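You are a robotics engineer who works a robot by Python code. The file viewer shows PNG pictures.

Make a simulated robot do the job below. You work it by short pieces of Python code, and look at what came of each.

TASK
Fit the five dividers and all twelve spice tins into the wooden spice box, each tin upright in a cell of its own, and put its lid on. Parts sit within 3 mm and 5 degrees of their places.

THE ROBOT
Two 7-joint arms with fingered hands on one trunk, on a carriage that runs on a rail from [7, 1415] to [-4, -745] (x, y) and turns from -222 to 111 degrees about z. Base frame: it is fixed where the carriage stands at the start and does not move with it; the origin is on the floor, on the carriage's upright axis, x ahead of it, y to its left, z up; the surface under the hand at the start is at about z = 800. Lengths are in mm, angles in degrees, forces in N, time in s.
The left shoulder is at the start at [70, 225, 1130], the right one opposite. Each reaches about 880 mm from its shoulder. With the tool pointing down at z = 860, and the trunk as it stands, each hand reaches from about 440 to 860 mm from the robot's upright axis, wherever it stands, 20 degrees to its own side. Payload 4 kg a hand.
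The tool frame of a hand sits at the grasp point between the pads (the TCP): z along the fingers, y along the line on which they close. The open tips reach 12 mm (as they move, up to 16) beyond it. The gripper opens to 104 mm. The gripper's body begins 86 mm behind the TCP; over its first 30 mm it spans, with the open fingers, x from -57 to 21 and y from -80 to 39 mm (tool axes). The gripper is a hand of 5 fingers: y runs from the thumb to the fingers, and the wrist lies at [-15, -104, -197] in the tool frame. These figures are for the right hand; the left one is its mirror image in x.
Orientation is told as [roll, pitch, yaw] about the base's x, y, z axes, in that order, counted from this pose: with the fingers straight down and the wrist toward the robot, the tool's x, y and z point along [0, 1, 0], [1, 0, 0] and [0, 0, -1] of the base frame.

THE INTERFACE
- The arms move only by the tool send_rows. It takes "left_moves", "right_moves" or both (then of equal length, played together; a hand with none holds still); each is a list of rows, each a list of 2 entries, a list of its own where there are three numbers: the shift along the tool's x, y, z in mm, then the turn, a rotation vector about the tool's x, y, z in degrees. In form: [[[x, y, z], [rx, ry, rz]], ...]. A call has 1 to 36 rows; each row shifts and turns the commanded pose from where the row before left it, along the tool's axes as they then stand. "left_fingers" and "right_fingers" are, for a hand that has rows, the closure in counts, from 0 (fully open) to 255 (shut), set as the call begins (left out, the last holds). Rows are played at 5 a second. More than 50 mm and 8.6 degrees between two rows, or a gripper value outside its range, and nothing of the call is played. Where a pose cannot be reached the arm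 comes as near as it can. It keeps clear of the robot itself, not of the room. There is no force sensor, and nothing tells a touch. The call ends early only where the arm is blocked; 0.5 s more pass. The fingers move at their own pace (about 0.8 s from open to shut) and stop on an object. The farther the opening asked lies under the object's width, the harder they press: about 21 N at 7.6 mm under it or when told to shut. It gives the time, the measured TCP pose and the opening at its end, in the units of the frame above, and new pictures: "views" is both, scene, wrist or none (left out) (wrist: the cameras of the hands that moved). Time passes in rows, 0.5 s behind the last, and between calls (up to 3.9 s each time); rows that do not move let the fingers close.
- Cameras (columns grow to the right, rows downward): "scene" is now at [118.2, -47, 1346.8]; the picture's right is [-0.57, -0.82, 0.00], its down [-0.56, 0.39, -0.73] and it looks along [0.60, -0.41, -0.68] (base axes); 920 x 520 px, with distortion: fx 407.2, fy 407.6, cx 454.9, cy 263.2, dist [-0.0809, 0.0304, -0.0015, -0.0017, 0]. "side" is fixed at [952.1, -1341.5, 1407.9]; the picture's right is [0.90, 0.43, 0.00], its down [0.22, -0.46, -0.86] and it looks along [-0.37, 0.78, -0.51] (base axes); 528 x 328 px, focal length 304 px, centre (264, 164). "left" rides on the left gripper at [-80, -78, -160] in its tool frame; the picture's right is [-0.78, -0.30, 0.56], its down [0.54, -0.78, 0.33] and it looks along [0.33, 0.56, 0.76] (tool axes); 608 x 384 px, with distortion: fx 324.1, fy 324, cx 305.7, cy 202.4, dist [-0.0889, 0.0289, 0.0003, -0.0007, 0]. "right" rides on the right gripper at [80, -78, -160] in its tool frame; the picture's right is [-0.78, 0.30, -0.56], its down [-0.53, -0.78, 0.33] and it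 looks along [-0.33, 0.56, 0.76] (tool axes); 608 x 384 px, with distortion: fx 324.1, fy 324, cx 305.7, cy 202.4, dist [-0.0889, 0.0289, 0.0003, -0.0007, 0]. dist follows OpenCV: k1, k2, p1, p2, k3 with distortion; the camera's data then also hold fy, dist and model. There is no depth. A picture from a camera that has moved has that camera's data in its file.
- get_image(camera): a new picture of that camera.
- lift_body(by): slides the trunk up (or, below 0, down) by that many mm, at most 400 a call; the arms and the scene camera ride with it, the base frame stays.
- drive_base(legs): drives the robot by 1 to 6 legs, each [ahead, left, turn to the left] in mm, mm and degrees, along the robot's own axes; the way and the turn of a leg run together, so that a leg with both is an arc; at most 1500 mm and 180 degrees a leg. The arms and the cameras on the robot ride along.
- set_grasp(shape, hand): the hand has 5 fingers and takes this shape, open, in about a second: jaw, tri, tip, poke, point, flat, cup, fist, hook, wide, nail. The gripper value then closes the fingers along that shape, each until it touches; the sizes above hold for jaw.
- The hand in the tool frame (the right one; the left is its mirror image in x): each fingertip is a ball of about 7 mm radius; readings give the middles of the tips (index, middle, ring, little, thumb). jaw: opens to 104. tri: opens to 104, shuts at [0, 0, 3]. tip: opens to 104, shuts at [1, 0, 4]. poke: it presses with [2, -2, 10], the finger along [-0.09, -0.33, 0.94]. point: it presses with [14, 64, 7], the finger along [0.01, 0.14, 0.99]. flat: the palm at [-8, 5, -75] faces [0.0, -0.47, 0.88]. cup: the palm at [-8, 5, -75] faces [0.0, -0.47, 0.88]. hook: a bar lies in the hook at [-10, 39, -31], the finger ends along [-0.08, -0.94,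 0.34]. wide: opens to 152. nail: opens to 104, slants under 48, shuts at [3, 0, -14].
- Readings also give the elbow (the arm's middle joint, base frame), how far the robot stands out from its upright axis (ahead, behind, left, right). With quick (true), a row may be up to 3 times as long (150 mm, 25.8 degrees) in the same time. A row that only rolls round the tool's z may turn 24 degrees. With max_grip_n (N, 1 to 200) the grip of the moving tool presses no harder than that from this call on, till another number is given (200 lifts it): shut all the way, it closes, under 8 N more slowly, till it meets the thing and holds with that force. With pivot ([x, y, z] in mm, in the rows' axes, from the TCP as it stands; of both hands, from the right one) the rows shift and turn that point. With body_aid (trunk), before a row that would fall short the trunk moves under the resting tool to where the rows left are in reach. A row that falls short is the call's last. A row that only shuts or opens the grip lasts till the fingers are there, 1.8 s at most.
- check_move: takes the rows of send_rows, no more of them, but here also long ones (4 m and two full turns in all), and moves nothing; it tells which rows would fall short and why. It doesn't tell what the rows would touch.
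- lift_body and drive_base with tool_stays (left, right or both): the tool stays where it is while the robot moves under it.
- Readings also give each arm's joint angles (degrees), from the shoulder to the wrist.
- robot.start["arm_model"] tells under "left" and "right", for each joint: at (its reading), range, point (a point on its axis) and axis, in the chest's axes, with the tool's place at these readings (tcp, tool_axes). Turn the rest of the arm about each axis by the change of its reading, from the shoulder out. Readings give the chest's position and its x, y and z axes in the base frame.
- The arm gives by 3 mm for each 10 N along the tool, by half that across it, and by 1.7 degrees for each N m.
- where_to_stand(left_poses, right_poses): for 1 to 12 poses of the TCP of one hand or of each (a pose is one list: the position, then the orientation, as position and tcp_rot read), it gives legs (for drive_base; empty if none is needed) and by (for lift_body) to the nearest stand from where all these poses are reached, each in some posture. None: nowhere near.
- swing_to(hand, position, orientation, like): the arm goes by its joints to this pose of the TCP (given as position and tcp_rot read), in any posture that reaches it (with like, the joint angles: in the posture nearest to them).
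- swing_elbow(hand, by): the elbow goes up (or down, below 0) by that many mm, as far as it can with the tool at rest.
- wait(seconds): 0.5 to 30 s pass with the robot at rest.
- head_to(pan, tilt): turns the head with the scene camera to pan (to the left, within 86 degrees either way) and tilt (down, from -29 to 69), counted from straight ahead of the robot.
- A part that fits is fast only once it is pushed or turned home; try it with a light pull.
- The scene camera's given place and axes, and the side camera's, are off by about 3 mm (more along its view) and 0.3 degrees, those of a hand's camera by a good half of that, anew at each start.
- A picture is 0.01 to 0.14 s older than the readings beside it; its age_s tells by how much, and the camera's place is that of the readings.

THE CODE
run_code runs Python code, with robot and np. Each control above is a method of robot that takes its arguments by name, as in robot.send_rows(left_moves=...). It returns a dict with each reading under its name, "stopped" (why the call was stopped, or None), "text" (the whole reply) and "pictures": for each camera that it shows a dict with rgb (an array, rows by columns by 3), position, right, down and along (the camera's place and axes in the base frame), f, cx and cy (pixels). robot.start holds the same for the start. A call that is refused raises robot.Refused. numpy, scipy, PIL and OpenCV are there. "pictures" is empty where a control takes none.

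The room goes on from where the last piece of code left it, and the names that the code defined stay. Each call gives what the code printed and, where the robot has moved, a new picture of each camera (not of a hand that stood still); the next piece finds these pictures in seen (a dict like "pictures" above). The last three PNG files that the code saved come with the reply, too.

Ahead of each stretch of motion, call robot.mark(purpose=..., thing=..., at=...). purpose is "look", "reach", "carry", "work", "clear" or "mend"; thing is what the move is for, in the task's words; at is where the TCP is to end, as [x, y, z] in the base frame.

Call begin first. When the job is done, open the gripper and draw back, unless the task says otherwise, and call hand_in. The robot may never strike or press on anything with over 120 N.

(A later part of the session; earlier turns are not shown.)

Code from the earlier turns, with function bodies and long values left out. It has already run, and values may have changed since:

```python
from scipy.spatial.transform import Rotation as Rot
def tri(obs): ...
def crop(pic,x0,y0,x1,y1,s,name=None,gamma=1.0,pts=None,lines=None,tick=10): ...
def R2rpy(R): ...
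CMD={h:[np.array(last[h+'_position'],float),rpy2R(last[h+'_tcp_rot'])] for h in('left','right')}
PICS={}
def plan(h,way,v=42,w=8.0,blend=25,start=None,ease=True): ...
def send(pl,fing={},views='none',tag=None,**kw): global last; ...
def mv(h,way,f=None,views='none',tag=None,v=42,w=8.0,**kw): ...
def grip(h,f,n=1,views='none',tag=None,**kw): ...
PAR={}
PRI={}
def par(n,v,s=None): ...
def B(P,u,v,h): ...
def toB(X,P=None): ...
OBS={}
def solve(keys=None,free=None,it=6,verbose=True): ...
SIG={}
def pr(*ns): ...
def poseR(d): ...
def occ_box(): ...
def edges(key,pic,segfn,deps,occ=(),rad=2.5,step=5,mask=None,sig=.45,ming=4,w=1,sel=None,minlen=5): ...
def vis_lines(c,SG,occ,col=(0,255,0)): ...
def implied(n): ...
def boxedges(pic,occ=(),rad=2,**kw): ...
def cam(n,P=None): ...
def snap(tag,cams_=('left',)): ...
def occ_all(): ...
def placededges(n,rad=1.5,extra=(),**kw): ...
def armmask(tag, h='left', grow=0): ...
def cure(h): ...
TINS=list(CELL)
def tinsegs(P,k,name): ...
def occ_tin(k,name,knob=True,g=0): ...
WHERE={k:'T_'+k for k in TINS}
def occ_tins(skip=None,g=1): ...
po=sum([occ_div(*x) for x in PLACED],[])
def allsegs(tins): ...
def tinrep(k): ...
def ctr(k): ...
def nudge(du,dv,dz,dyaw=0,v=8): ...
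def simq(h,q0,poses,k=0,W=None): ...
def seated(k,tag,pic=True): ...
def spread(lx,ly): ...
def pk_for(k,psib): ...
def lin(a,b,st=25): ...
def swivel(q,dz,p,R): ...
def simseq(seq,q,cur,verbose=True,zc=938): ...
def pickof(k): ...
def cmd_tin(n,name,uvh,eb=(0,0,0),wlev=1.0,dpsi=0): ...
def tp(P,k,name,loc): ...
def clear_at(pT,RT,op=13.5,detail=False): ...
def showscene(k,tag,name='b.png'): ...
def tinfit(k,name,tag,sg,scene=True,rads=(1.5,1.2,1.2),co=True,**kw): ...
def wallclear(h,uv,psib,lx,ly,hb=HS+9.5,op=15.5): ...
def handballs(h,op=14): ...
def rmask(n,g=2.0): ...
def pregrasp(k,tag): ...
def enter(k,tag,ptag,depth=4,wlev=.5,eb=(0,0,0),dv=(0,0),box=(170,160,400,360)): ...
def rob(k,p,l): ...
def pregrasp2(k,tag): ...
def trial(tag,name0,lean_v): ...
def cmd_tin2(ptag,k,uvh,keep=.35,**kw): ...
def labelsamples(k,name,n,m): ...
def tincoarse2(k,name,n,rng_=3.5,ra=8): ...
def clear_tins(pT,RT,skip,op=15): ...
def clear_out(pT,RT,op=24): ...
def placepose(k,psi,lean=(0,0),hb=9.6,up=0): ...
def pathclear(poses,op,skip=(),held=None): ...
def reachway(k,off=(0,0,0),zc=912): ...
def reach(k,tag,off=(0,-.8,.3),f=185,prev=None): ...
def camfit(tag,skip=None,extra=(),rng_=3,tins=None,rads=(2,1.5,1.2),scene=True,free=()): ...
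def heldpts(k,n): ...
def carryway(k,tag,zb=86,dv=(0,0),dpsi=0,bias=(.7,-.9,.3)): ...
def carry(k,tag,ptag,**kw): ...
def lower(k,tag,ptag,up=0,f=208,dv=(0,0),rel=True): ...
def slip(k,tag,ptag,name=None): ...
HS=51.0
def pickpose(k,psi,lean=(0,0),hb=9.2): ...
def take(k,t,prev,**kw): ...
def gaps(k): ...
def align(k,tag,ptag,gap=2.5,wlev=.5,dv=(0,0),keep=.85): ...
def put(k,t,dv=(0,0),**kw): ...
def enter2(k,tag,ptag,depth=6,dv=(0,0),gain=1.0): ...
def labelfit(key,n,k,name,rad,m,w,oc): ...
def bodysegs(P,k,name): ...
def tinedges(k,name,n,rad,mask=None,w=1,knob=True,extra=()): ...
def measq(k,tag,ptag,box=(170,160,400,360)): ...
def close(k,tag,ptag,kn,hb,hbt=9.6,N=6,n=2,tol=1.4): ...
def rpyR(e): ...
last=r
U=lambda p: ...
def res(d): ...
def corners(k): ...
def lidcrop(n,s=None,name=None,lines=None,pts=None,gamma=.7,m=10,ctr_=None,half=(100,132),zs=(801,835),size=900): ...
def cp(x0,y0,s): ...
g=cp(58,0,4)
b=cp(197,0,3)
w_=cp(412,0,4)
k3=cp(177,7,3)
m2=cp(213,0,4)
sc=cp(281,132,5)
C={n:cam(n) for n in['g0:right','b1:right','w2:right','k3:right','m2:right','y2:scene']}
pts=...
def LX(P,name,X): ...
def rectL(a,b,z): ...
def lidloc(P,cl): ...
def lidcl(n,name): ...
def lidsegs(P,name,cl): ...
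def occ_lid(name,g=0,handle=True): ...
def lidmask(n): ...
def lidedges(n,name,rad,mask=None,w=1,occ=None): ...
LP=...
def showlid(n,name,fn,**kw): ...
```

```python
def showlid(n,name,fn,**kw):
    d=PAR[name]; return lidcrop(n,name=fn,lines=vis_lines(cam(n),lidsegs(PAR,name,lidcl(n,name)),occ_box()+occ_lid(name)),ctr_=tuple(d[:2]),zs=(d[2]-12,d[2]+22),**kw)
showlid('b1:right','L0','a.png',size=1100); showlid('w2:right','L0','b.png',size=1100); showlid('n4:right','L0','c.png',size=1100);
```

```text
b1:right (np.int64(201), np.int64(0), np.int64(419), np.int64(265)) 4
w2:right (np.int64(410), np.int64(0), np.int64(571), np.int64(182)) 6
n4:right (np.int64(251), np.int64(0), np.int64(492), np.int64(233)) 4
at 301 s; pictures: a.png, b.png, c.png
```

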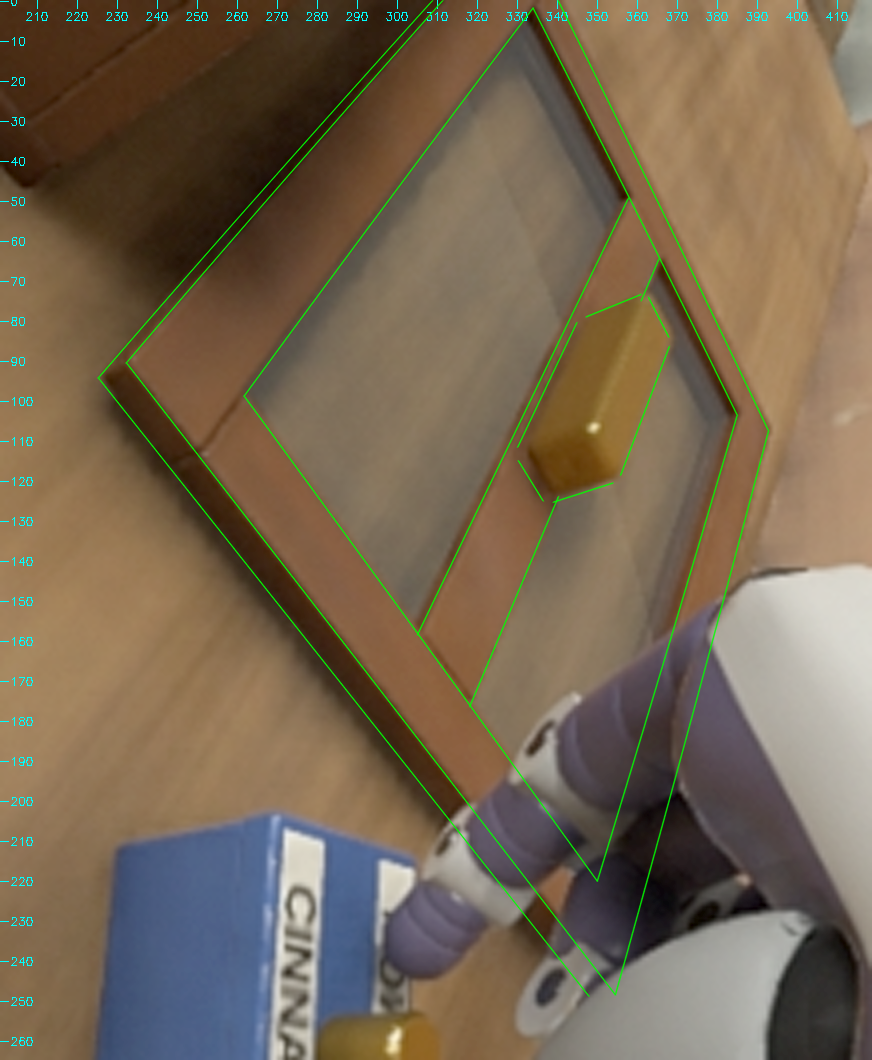

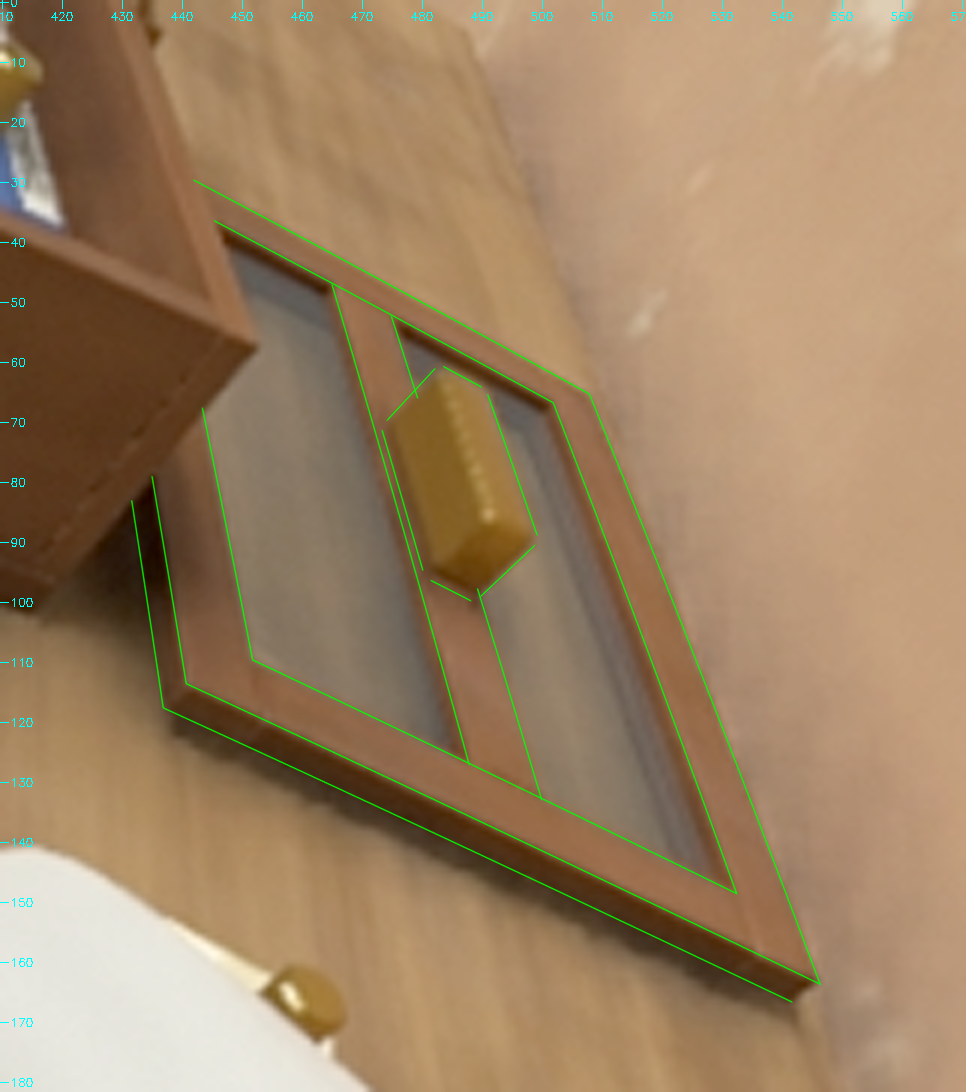

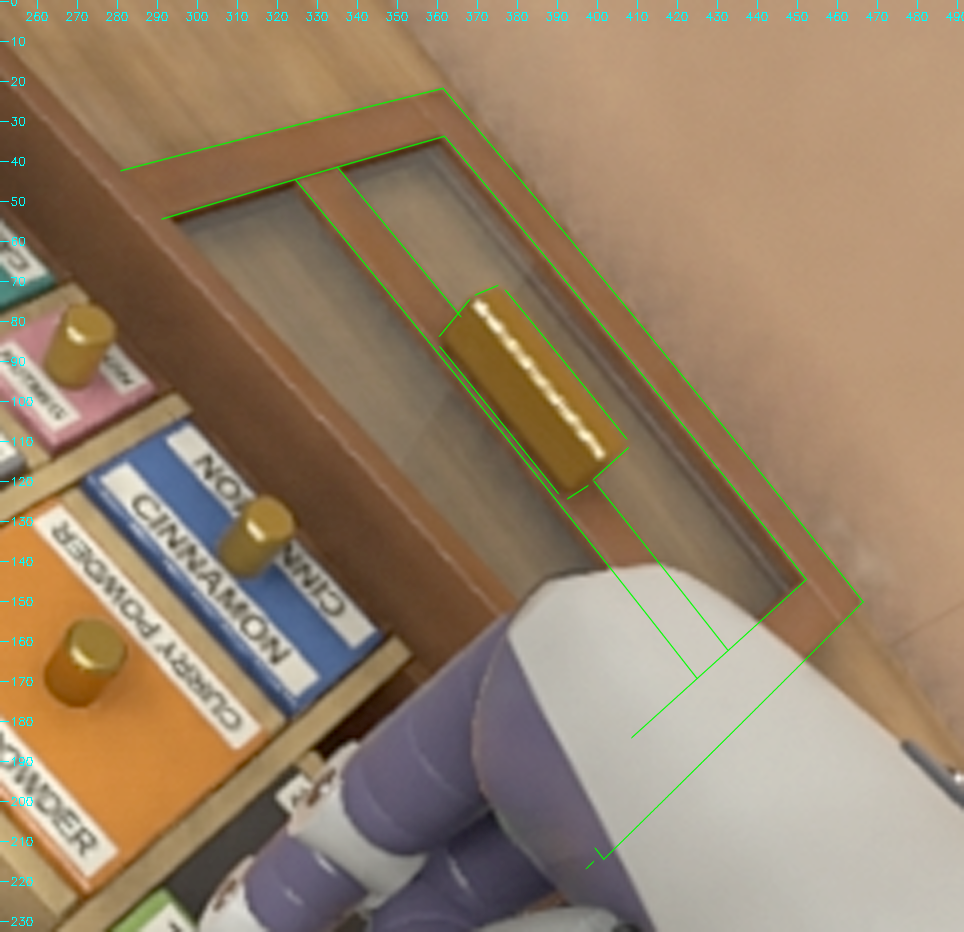

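```python
L=PAR['L0']; Gt=np.array([-.6,0,3.9])  # middle of the three-finger grasp in the tool frame
def lidpick(d,hb=10.5,pitch=0):
    e=np.array([0,pitch,d[3]]); return d[:3]+[0,0,hb]-rpyR(e)@Gt,e
pg,eg=lidpick(L); print(pg,eg)
p0=CMD['right'][0]; e0=cure('right'); u=(pg-p0)*[1,1,0]; u/=np.linalg.norm(u)
way1=[(p0+[0,0,26],e0,20),(np.r_[(p0+u*10)[:2],912],e0,32),(np.r_[(pg-u*55)[:2],912],eg),(np.r_[(pg-u*8)[:2],885],eg),(pg+[0,0,38],eg,25)]
pl=plan('right',way1); o=simq('right',last['right_joint angles'],pl[0]); print(len(pl[0]),min(x[2] for x in o),o[-1][0].round(0),pathclear(pl[0],19,skip=('yellow',))[0].astype(int))
pb=np.r_[PAR['box'][:2],801.06+73.5+7.6]; pp,ep=lidpick(np.r_[pb,PAR['box'][2]])
seq=lin((pg+[0,0,38],eg),(pg,eg))+lin((pg,eg),(pg+[0,0,95],eg))+lin((pg+[0,0,95],eg),(pp+[0,0,25],ep))+lin((pp+[0,0,25],ep),(pp,ep))
o2=simq('right',o[-1][0],seq); print(min(x[2] for x in o2),max(x[1] for x in o2)); 
for x in o2[::4]: print(x[0].round(0),x[3].round(0))
print(pp,ep)
```

```text
[ 792.78 -471.8   827.18] [0.   0.   2.53]
11 34.31108468726552 [  86.   31. -107.   61.   60.  -53.   70.] [15 17 23 26 28 33 33 31 27 28 27 27 33 43 55 67 75 84 87 90 90 90]
25.600054303009813 1.7647936324045196e-11
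[  84.   30. -108.   60.   59.  -51.   71.] [ 498. -724. 1153.]
[  89.   33. -107.   64.   61.  -56.   69.] [ 499. -736. 1180.]
[  94.   40. -108.   85.   56.  -63.   80.] [ 494. -778. 1202.]
[  95.   44. -109.  106.   51.  -71.   92.] [ 487. -804. 1207.]
[  92.   44. -111.  117.   44.  -77.  102.] [ 488. -805. 1195.]
[ 560.24 -472.69  896.56] [0.   0.   7.88]
at 301 s; pictures: none, as the robot has not moved
```

```python
robot.mark(purpose='reach',thing='lid',at=pg.round(1).tolist())
send({'right':pl})
r=robot.set_grasp(shape='tri',hand='right'); last=r; print(r['right_position'],r['right_tcp_rot'],r['right_opening'],r['right_fingertips'])
snap('l1',['scene','right'])
```

```text
right pos [ 794.8 -471.5  866.6] rot [-0.1, 0.3, 2.8] err [2.02 0.3  1.42] [-0.11  0.3   0.27] open 25.5 
   q [85.5, 31.1, -105.9, 60.2, 60.0, -53.2, 68.5] tips [[-1.0, 19.3, 4.1], [-8.7, -3.8, -46.9], [0.0, -18.8, 2.6]]
t 303.2 chest [-3.8, -538.3, 1187.6] stopped None
[794.7, -471.6, 866.8] [-0.1, 0.2, 2.8] 92.3 [[7.1, 58.5, 3.0], [-10.1, 51.7, 3.9], [-25.6, -7.4, -55.7], [-35.4, -9.2, -62.2], [0.1, -57.4, 2.4]]
at 304 s; pictures: scene, right, side
```

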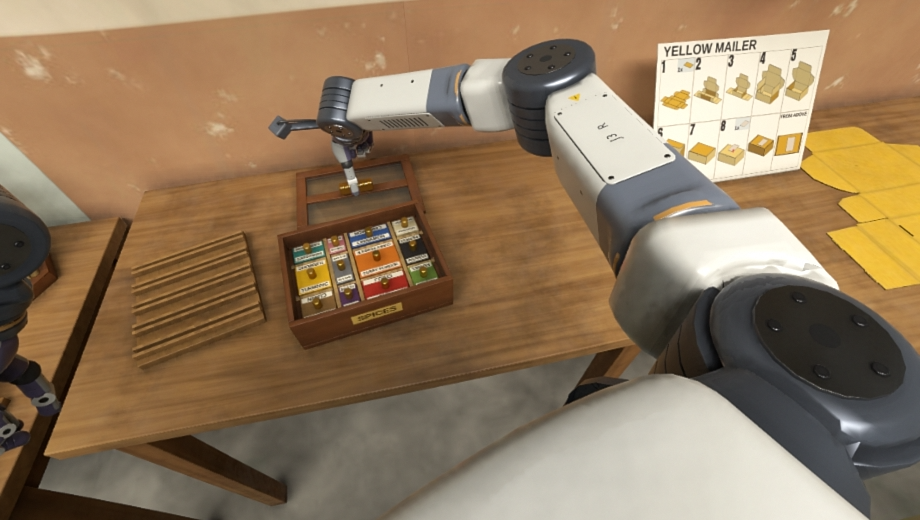

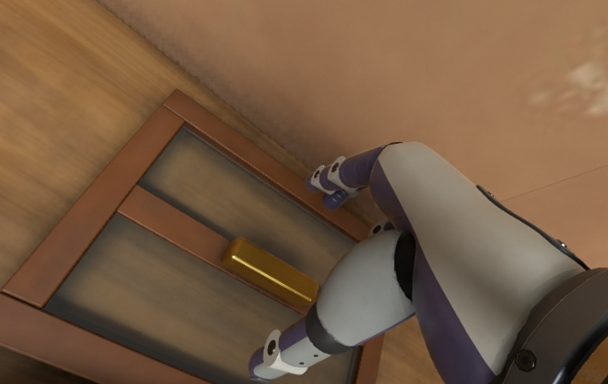

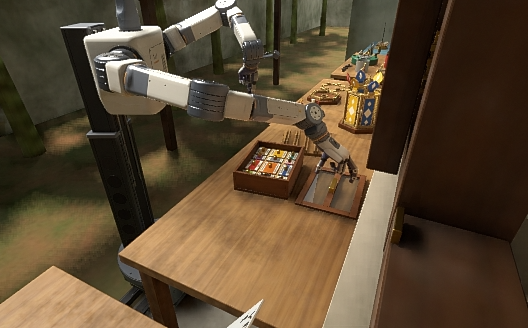

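```python
n='l1:right'; s_='l1:scene'
sm=armmask('l1','right',4)
for rad in (2,1.5,1.2):
    boxedges(s_,po+occ_tins(g=2),rad,mask=sm,w=.6); placededges(s_,rad,occ_tins(g=2),mask=sm,w=.6); lidedges(s_,'L0',rad,w=.6)
    solve([x for x in OBS if OBS[x]['pic']==s_],free=['n_'+s_],it=3,verbose=False)
print(PAR['n_'+s_].round(2))
c=cam(s_); ln=[]
for k in TINS:
    par('N_'+k,[*B(PAR,*ctr(k),HS),PAR['box'][2],0,0]); ln+=vis_lines(c,tinsegs(PAR,k,'N_'+k),occ_all()+occ_tins(k)+occ_tin(k,'N_'+k,g=1))
crop(c,270,195,465,355,6,'a.png',gamma=.8); crop(c,270,195,465,355,6,'b.png',gamma=.8,lines=ln)
for rad in (4,3,2,1.5):
    lidedges(n,'L0',rad); solve([('lid','L0',n)],free=['n_'+n],it=3,verbose=False)
pi,Ri=implied(n); print(PAR['n_'+n].round(2),pi.round(1),R2rpy(Ri).round(2),'implied-cmd',(pi-CMD['right'][0]).round(2))
showlid(n,'L0','c.png',size=1000);
```

```text
[-0.18  0.56 -0.06  0.01 -0.    0.  ]
[-0.08  0.58  0.2  -0.05 -0.06 -0.04] [ 793.4 -471.6  865.9] [-0.08  0.19  2.73] implied-cmd [0.67 0.21 0.69]
l1:right (np.int64(0), np.int64(50), np.int64(432), np.int64(384)) 2
at 304 s; pictures: a.png, b.png, c.png
```

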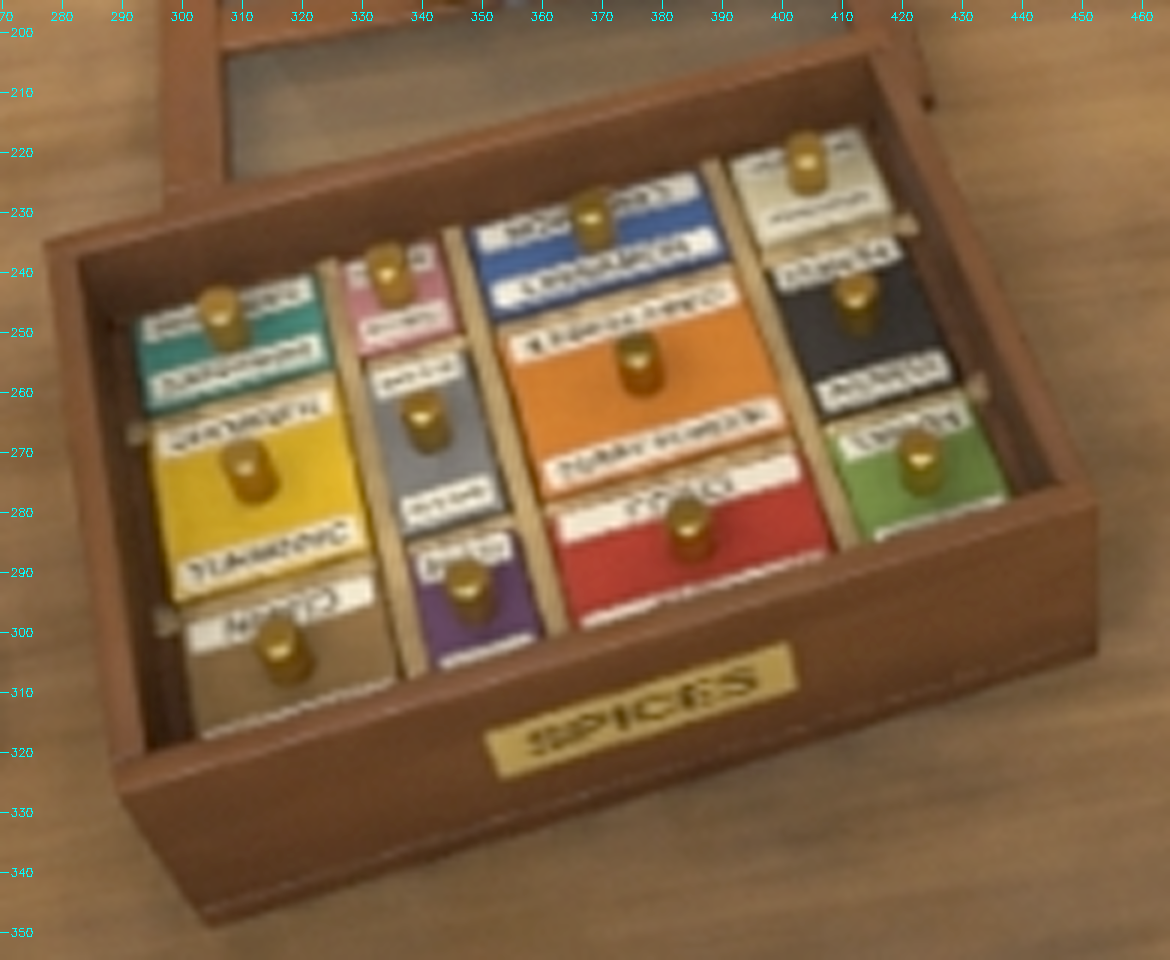

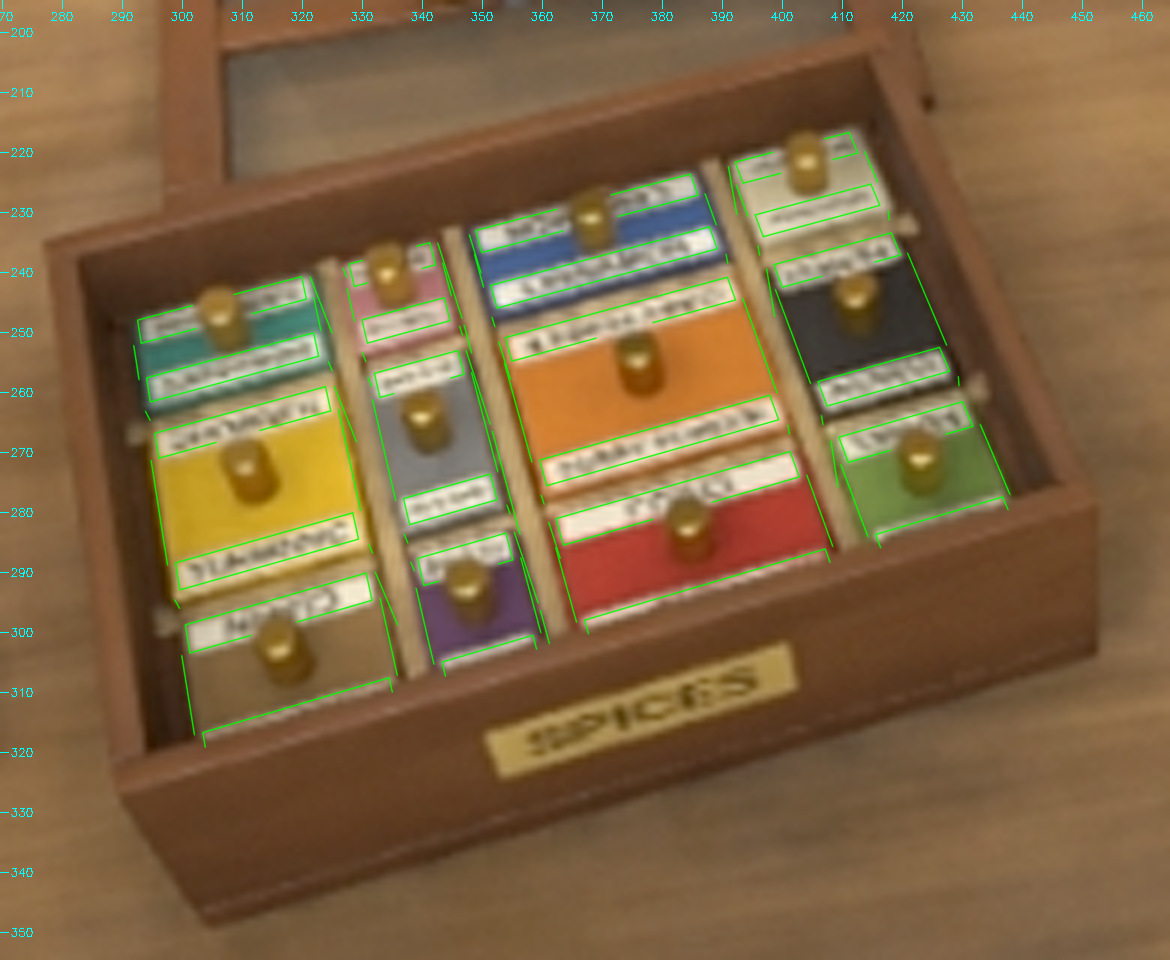

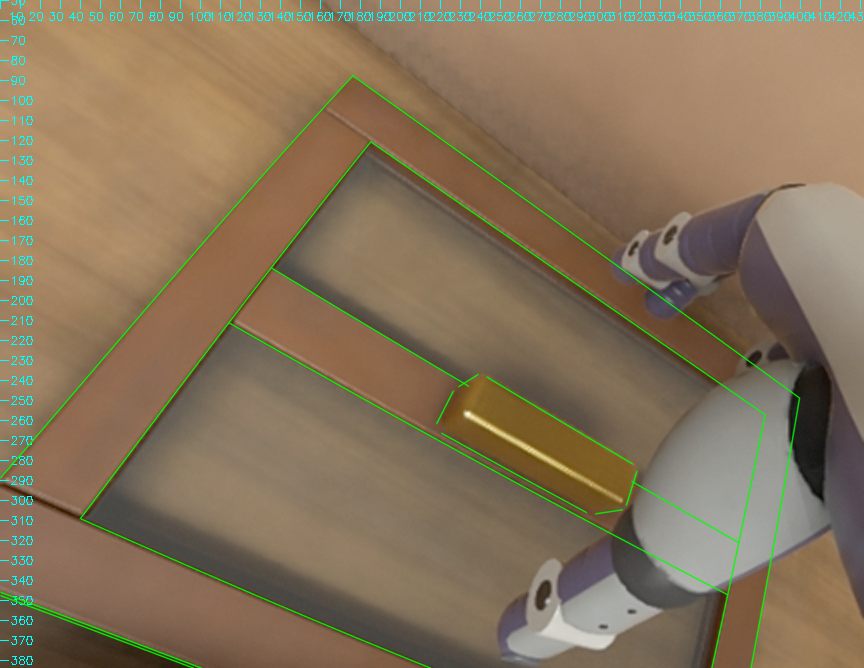

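```python
tgt=pg-np.array([.3,.1,.2])
mv('right',[(tgt,eg,14)],f=175); snap('l2',['scene','right']); n='l2:right'
for rad in (4,3,2,1.5):
    lidedges(n,'L0',rad); solve([('lid','L0',n)],free=['n_'+n],it=3,verbose=False)
def lidtool(n,name):
    pi,Ri=implied(n); d=PAR[name]; T=np.array(PICS[n]['read']['right_fingertips'])[[0,1,4]]
    print('implied-cmd',(pi-PICS[n]['cmd']['right'][0]).round(2),'lid in tool',(Ri.T@(d[:3]-pi)).round(2),'tips in lid frame',((T@Ri.T+pi-d[:3])@poseR(d)).round(1).tolist(),'hand rot in lid frame',R2rpy(poseR(d).T@Ri).round(2))
lidtool(n,'L0'); showlid(n,'L0','c.png',size=1000);
```

```text
right pos [ 793.8 -471.7  826.3] rot [-0.1, 0.2, 2.8] err [ 1.32  0.2  -0.68] [-0.11  0.2   0.27] open 36.1 
   q [82.6, 29.3, -108.0, 56.9, 59.1, -49.3, 70.3] tips [[8.7, 24.2, 4.2], [-8.8, 24.1, 4.7], [0.3, -26.4, 2.8]]
t 305.8 chest [-3.7, -538.3, 1186.2] stopped None
implied-cmd [ 0.75  0.2  -0.69] lid in tool [-0.65 -0.42 13.51] tips in lid frame [[24.6, 9.5, 9.2], [24.6, -8.0, 8.7], [-26.0, 0.9, 10.8]] hand rot in lid frame [-0.08  0.2   0.22]
l2:right (np.int64(0), np.int64(10), np.int64(468), np.int64(384)) 2
at 306 s; pictures: scene, right, side, c.png
```

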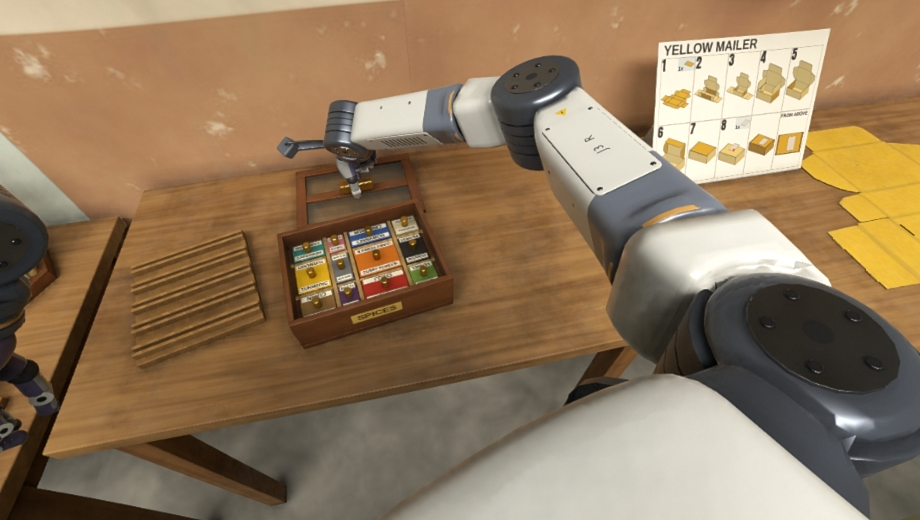

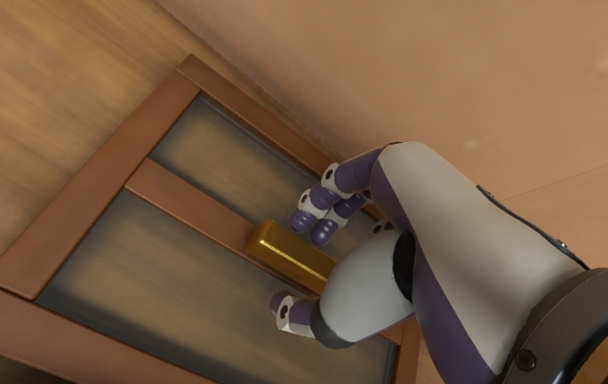

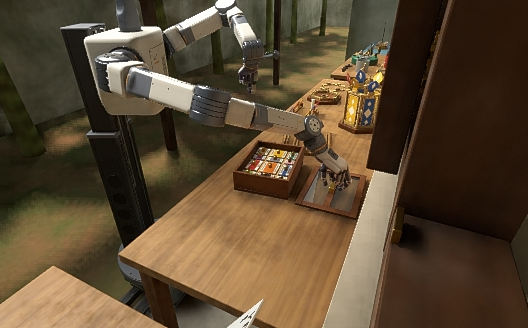

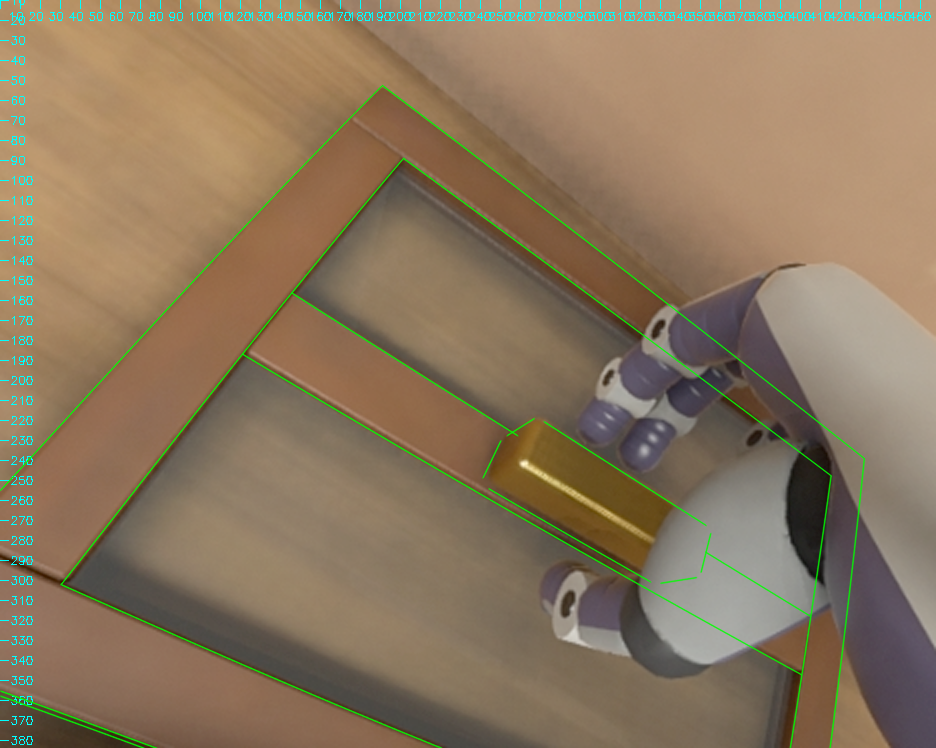

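```python
grip('right',255,n=2,max_grip_n=12); snap('l3',['scene','right'])
def lidfit(tag,name,init,sg=(2,2,1,2,1.5,1.5),rads=(4,3,2,1.5),scene=True):
    n=tag+':right'; s_=tag+':scene'; par(name,init,sg)
    for rad in rads:
        lidedges(n,name,rad)
        if scene: lidedges(s_,name,min(rad,2),w=.6)
        solve([x for x in OBS if name in OBS[x]['deps']],free=[name],it=3,verbose=False)
    print(name,PAR[name].round(2),'+-',SIG[name].round(2))
cam('l3:right'); PAR['n_l3:right']=PAR['n_l2:right'].copy(); cam('l3:scene'); PAR['n_l3:scene']=PAR['n_l1:scene'].copy()
lidfit('l3','L3',PAR['L0']); lidtool('l3:right','L3'); showlid('l3:right','L3','c.png',size=1000);
```

```text
right pos [ 793.6 -472.4  828.4] rot [0.0, 0.1, 2.6] err [ 1.12 -0.5   1.42] [-0.    0.1   0.07] open 12.4 
   q [82.6, 29.3, -108.0, 56.9, 59.0, -49.3, 70.4] tips [[9.2, 11.7, 4.5], [-8.2, 13.2, 4.1], [0.2, -15.9, 3.0]]
t 307.8 chest [-3.5, -538.4, 1186.2] stopped None
L3 [ 792.04 -472.57  812.78    2.72   -0.1     0.18] +- [0.11 0.09 0.12 0.07 0.09 0.14]
implied-cmd [ 0.76 -0.21 -0.01] lid in tool [-0.39 -1.18 14.19] tips in lid frame [[12.9, 9.6, 9.7], [14.4, -7.8, 10.1], [-14.7, 0.6, 11.2]] hand rot in lid frame [ 0.02 -0.03 -0.05]
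l3:right (np.int64(0), np.int64(11), np.int64(467), np.int64(384)) 2
at 308 s; pictures: scene, right, side, c.png
```

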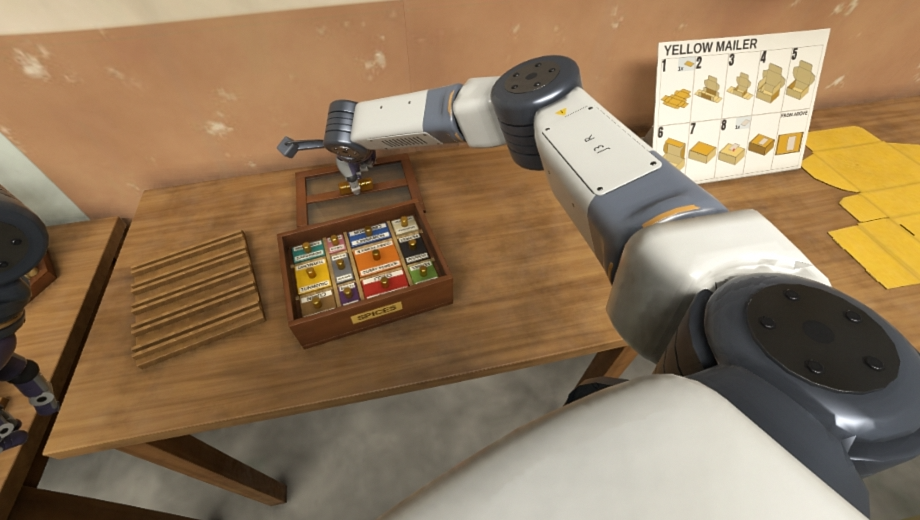

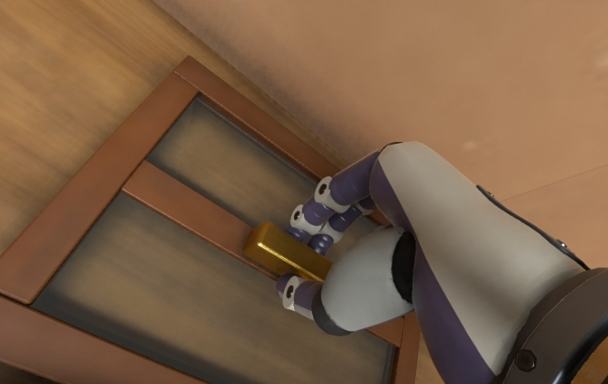

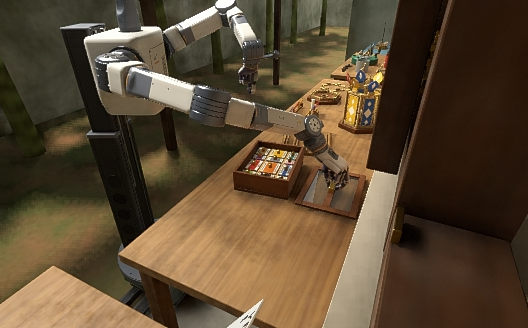

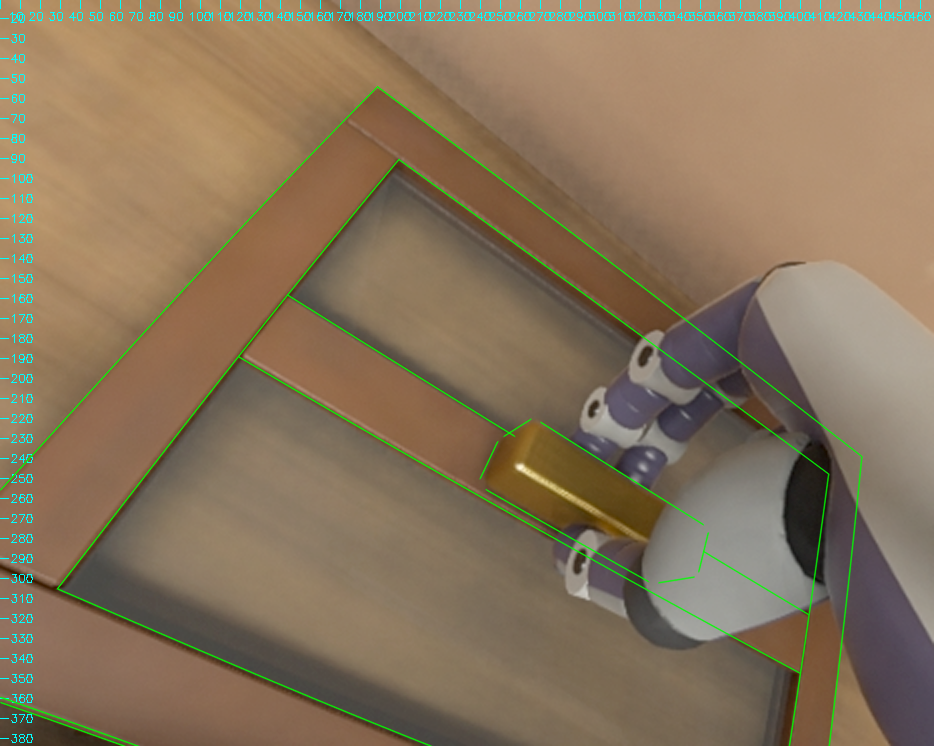

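```python
robot.mark(purpose='carry',thing='lid',at=pp.round(1).tolist())
mv('right',[(CMD['right'][0]+[-1,0,25],cure('right'),10)]); snap('l4',['scene','right'])
def heldlid(tag,ptag,pname):
    p0,R0=implied(ptag+':right'); p1,R1=implied(tag+':right'); d=PAR[pname]; dR=R1@R0.T
    return np.r_[p1+dR@(d[:3]-p0),Rot.from_matrix(dR@poseR(d)).as_euler('ZXY',degrees=True)]
cam('l4:right'); PAR['n_l4:right']=PAR['n_l3:right'].copy(); cam('l4:scene'); PAR['n_l4:scene']=PAR['n_l1:scene'].copy()
d=heldlid('l4','l3','L3'); print('rigid',d.round(2)); lidfit('l4','L4',d,rads=(6,4,3,2,1.5)); lidtool('l4:right','L4'); showlid('l4:right','L4','c.png',size=1000); showlid('l4:scene','L4','b.png',size=1000);
```

```text
right pos [ 792.1 -470.8  850. ] rot [-0.1, 0.1, 2.6] err [ 0.62  1.1  -1.98] [-0.1   0.1   0.07] open 12.4 
   q [84.9, 30.9, -107.0, 60.1, 59.4, -52.1, 69.9] tips [[9.2, 11.7, 4.5], [-8.2, 13.2, 4.1], [0.2, -15.9, 3.0]]
t 309.6 chest [-2.0, -538.4, 1185.7] stopped None
rigid [ 790.54 -472.15  836.71    2.7    -0.15    0.23]
L4 [ 790.43 -472.29  836.13    3.62    0.53    0.91] +- [0.11 0.08 0.12 0.07 0.09 0.15]
implied-cmd [ 0.27  0.23 -1.09] lid in tool [-0.53 -1.3  14.78] tips in lid frame [[13.0, 9.6, 10.3], [14.2, -7.8, 10.9], [-14.7, 1.1, 11.6]] hand rot in lid frame [-0.64 -0.72 -0.97]
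l4:right (np.int64(0), np.int64(12), np.int64(467), np.int64(384)) 2
l4:scene (np.int64(273), np.int64(125), np.int64(436), np.int64(241)) 6
at 310 s; pictures: scene, right, side, c.png, b.png
```

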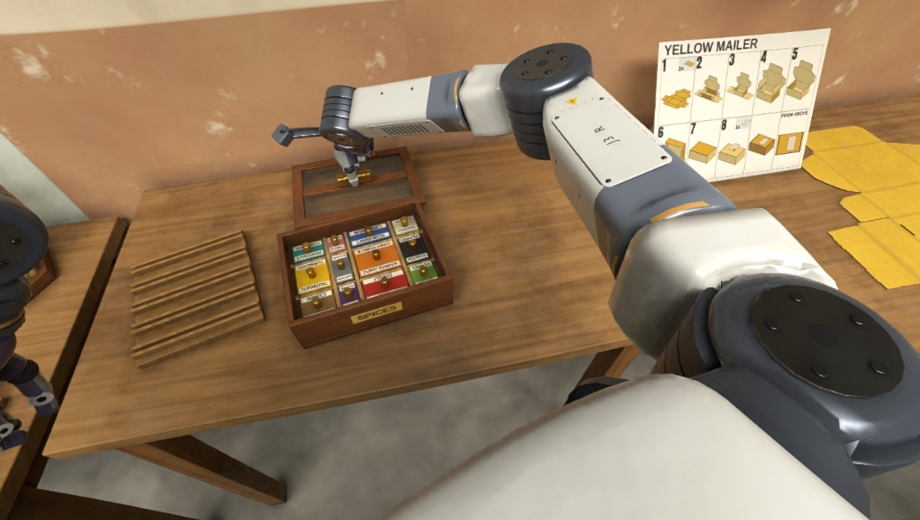

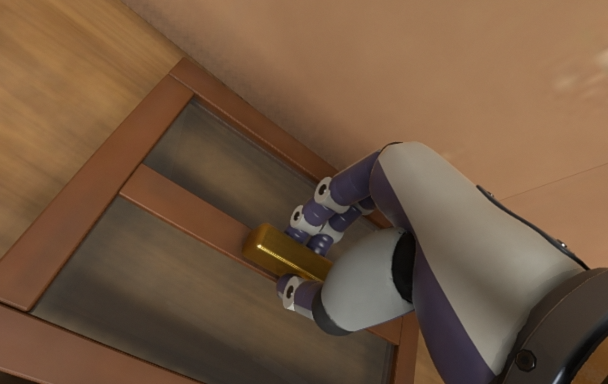

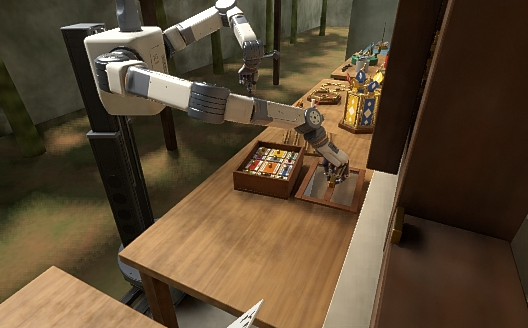

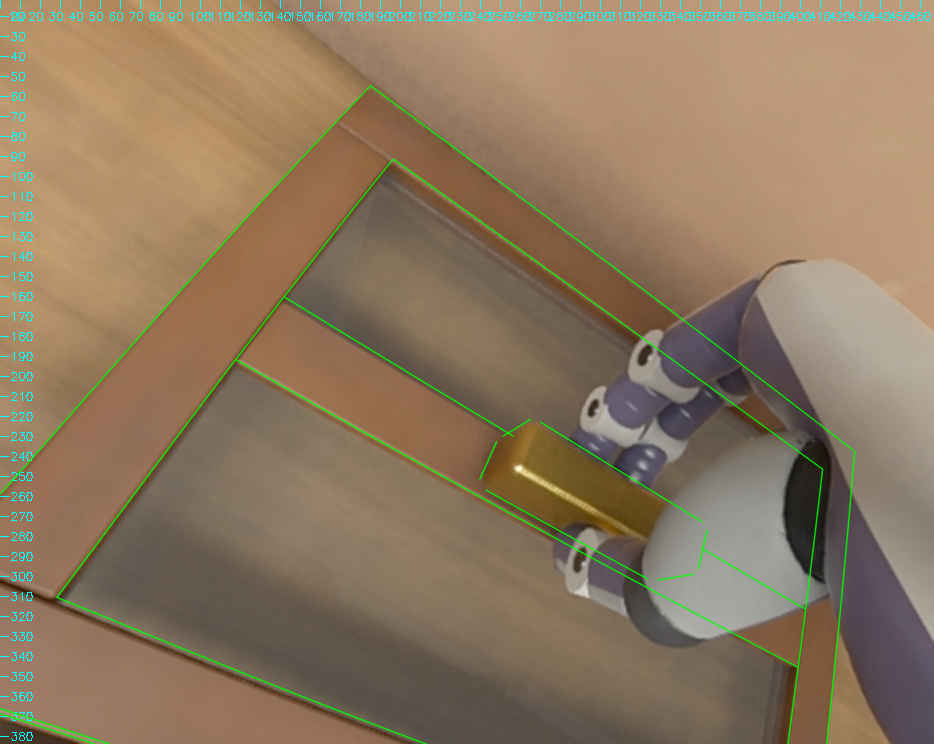

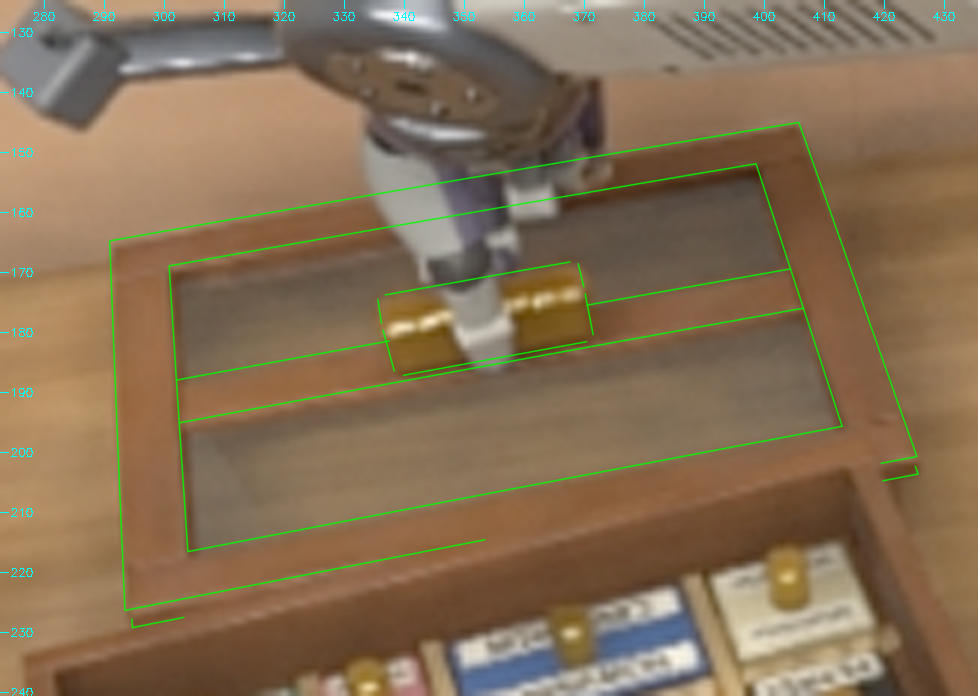

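```python
ZR=PAR['zt'][0]+73.5; ZS=ZR+7.6
def cmd_lid(tag,name,uv=(0,0),z=None,wlev=1,dyaw=0,keep=1):
    n=tag+':right'; pi,Ri=implied(n); d=PAR[name]; Rd=poseR([0,0,0,PAR['box'][2]+dyaw,(1-wlev)*d[4],(1-wlev)*d[5]]); dR=Rd@poseR(d).T
    pc,Rc=PICS[n]['cmd']['right']; tg=np.r_[B(PAR,*uv,0)[:2],z]
    return pc+(tg+dR@(pi-d[:3])-pi),R2rpy(dR@Rc)
p1,e1=cmd_lid('l4','L4',z=ZS+12); p1=p1+[.3,0,0]; p0=CMD['right'][0].copy(); e0=cure('right'); print(p1.round(1),e1.round(2))
zc=p1[2]+13
way=[(np.r_[p0[:2]+[-5,0],zc-16],e0,24),(np.r_[p0[:2]+[-22,0],zc],e0+(e1-e0)*.1,26),(np.r_[p1[:2]+[14,0],zc],e0+(e1-e0)*.97,32),(p1,e1,14)]
pl=plan('right',way); o=simq('right',last['right_joint angles'],pl[0]); print(len(pl[0]),min(x[2] for x in o))
# clearance of the lid's underside to the box
pi,Ri=implied('l4:right'); d=PAR['L4']; a,b=PAR['Ld'][:2]; E=np.array([[x,y,-11.7] for x in np.linspace(-a,a,9) for y in np.linspace(-b,b,11)]); Et=(LX(PAR,'L4',E)-CMD['right'][0])@CMD['right'][1]
cl=[]
for p,R in pl[0]:
    X=toB(Et@R.T+p); q=np.maximum(np.c_[np.abs(X[:,0])-95.7,np.abs(X[:,1])-126.7,X[:,2]-73.5],0); cl.append(np.linalg.norm(q,axis=1).min())
print(np.round(cl))
assert min(cl)>6
send({'right':pl}); snap('l5',['scene','right','side'])
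```

```text
[ 561.4 -472.7  910. ] [-0.51 -0.92  6.79]
13 26.11502146274239
[29. 27. 23. 19. 21. 21. 21. 21. 21. 21. 18. 11.  8.]
right pos [ 560.8 -471.7  911.2] rot [-0.4, -0.9, 6.8] err [-0.56  0.99  1.17] [0.11 0.03 0.01] open 12.4 
   q [93.4, 44.2, -110.0, 117.6, 45.1, -78.7, 102.1] tips [[9.2, 11.7, 4.5], [-8.2, 13.2, 4.1], [0.2, -15.9, 3.0]]
t 312.5 chest [-2.2, -538.0, 1192.3] stopped None
at 312 s; pictures: scene, right, side
```

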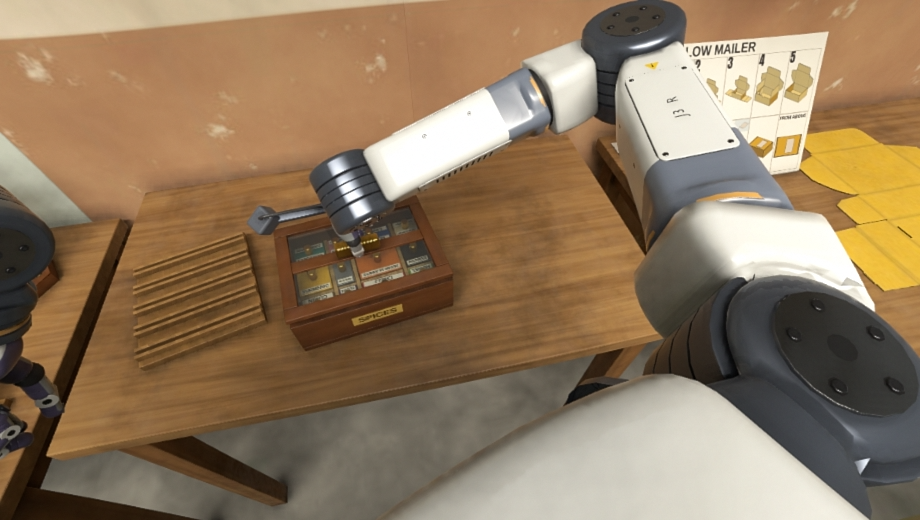

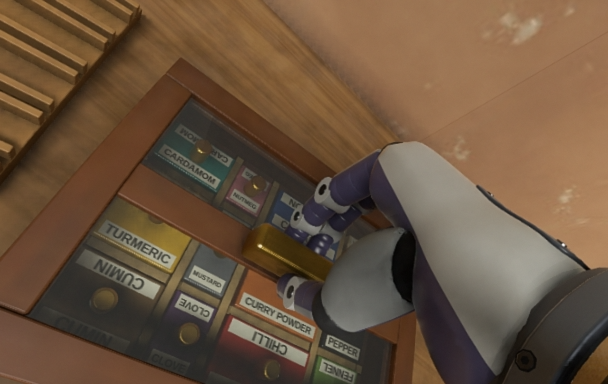

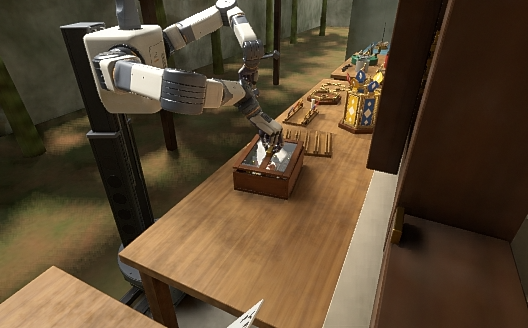

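```python
def occ_frame(name,g=2.5):
    a,b,ai,bi,t,wb,hw,hl,hh=PAR['Ld']; d=PAR[name]; o,R=d[:3],poseR(d); bs=[]
    for lo,hi in[((ai-g,-b-g,-12),(a+g,b+g,1)),((-a-g,-b-g,-12),(-ai+g,b+g,1)),((-a,bi-g,-12),(a,b+g,1)),((-a,-b-g,-12),(a,-bi+g,1)),((-wb-g,-b,-8),(wb+g,b,1)),((-hw-g,-hl-g,0),(hw+g,hl+g,hh+g))]:
        bs.append((o,R,np.array(lo,float),np.array(hi,float)))
    return bs
def lidmeas(tag,ptag,pname,name,rads=(2.5,1.8,1.3),first=(6,4,3,2)):
    n=tag+':right'; s_=tag+':scene'; cam(n); cam(s_); m=rmask(n,4); sm=armmask(tag,'right',5)
    PAR['n_'+s_]=PAR['n_'+ptag+':scene'].copy()
    d=heldlid(tag,ptag,pname); lidfit(tag,name,d,rads=first,scene=False); dt=PAR[name].copy()
    for rad in rads:
        pi,Ri=implied(n); of=occ_frame(name)
        for n_,mk,w in((n,m,1),(s_,sm,.6)):
            boxedges(n_,po+occ_tins(g=2)+of,rad,mask=mk,w=w); placededges(n_,rad,occ_tins(g=2)+of,mask=mk,w=w)
            for k in TINS: tinedges(k,WHERE[k],n_,rad,mk,w*.5,knob=False,extra=of)
        keys=[x for x in OBS if OBS[x]['pic'] in (n,s_) and name not in OBS[x]['deps']]
        solve(keys,free=['n_'+n,'n_'+s_],it=3,verbose=False)
        p2,R2=implied(n); dR=R2@Ri.T; d=PAR[name]; PAR[name]=np.r_[p2+dR@(d[:3]-pi),Rot.from_matrix(dR@poseR(d)).as_euler('ZXY',degrees=True)]
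    print('cams',PAR['n_'+n].round(2),SIG['n_'+n].round(2),PAR['n_'+s_].round(2),'edges',[sum(len(OBS[x]['uv']) for x in keys if OBS[x]['pic']==q) for q in(n,s_)])
    lidrep(name,'hand camera only:')
    PRI[name]=(PAR[name].copy(),np.array([2,2,2,2,2,2.]))
    for rad in (1.8,1.3):
        lidedges(n,name,rad); lidedges(s_,name,rad,w=.6)
        solve([x for x in OBS if OBS[x]['pic'] in (n,s_)],free=[name,'n_'+n,'n_'+s_],it=3,verbose=False)
    lidrep(name,'both:'); print(SIG[name].round(2)); lidtool(n,name)
def lidrep(name,txt=''):
    d=PAR[name]; a,b=PAR['Ld'][:2]; c_=toB(LX(PAR,name,[[x,y,-7.6] for x in(-a,a) for y in(-b,b)])); m=toB(LX(PAR,name,[[0,0,-9]]))[0]
    print(txt,'centre u,v',m[:2].round(2),'yaw %.2f'%(d[3]-PAR['box'][2]),'tilt',d[4:].round(2),'frame underside over rim (nr,nl,fr,fl)',(c_[:,2]-73.5).round(1))
lidmeas('l5','l4','L4','L5')
def showall(n,name,fn,box=None,s=2,gamma=.65):
    c=cam(n); ln=vis_lines(c,lidsegs(PAR,name,lidcl(n,name)),occ_box()+occ_lid(name))+vis_lines(c,allsegs(TINS),occ_all()+occ_tins()+occ_frame(name,0),(0,255,255))
    crop(c,*box,s,fn,gamma=gamma,lines=ln,tick=20)
showall('l5:right','L5','a.png',(0,40,440,384),3); showall('l5:scene','L5','b.png',(262,180,465,355),6)
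```

```text
L5 [ 560.59 -472.48  895.63    8.47    1.46    2.43] +- [0.11 0.09 0.12 0.07 0.08 0.13]
cams [ 0.5   1.37 -0.73  0.11 -0.11  0.13] [0.27 0.23 0.13 0.05 0.06 0.03] [-0.18  0.2  -0.01 -0.02 -0.    0.01] edges [706, 265]
hand camera only: centre u,v [-1.11  0.72] yaw 0.60 tilt [1.64 2.36] frame underside over rim (nr,nl,fr,fl) [14.  21.2  6.1 13.3]
both: centre u,v [-1.11  0.72] yaw 0.61 tilt [1.62 2.27] frame underside over rim (nr,nl,fr,fl) [13.8 20.9  6.2 13.4]
[0.12 0.11 0.17 0.07 0.09 0.13]
implied-cmd [-1.16  0.34  0.82] lid in tool [-0.43 -1.03 15.12] tips in lid frame [[12.4, 9.6, 11.0], [13.3, -7.8, 12.1], [-15.5, 1.4, 11.2]] hand rot in lid frame [-1.76 -3.37 -1.62]
at 312 s; pictures: a.png, b.png
```

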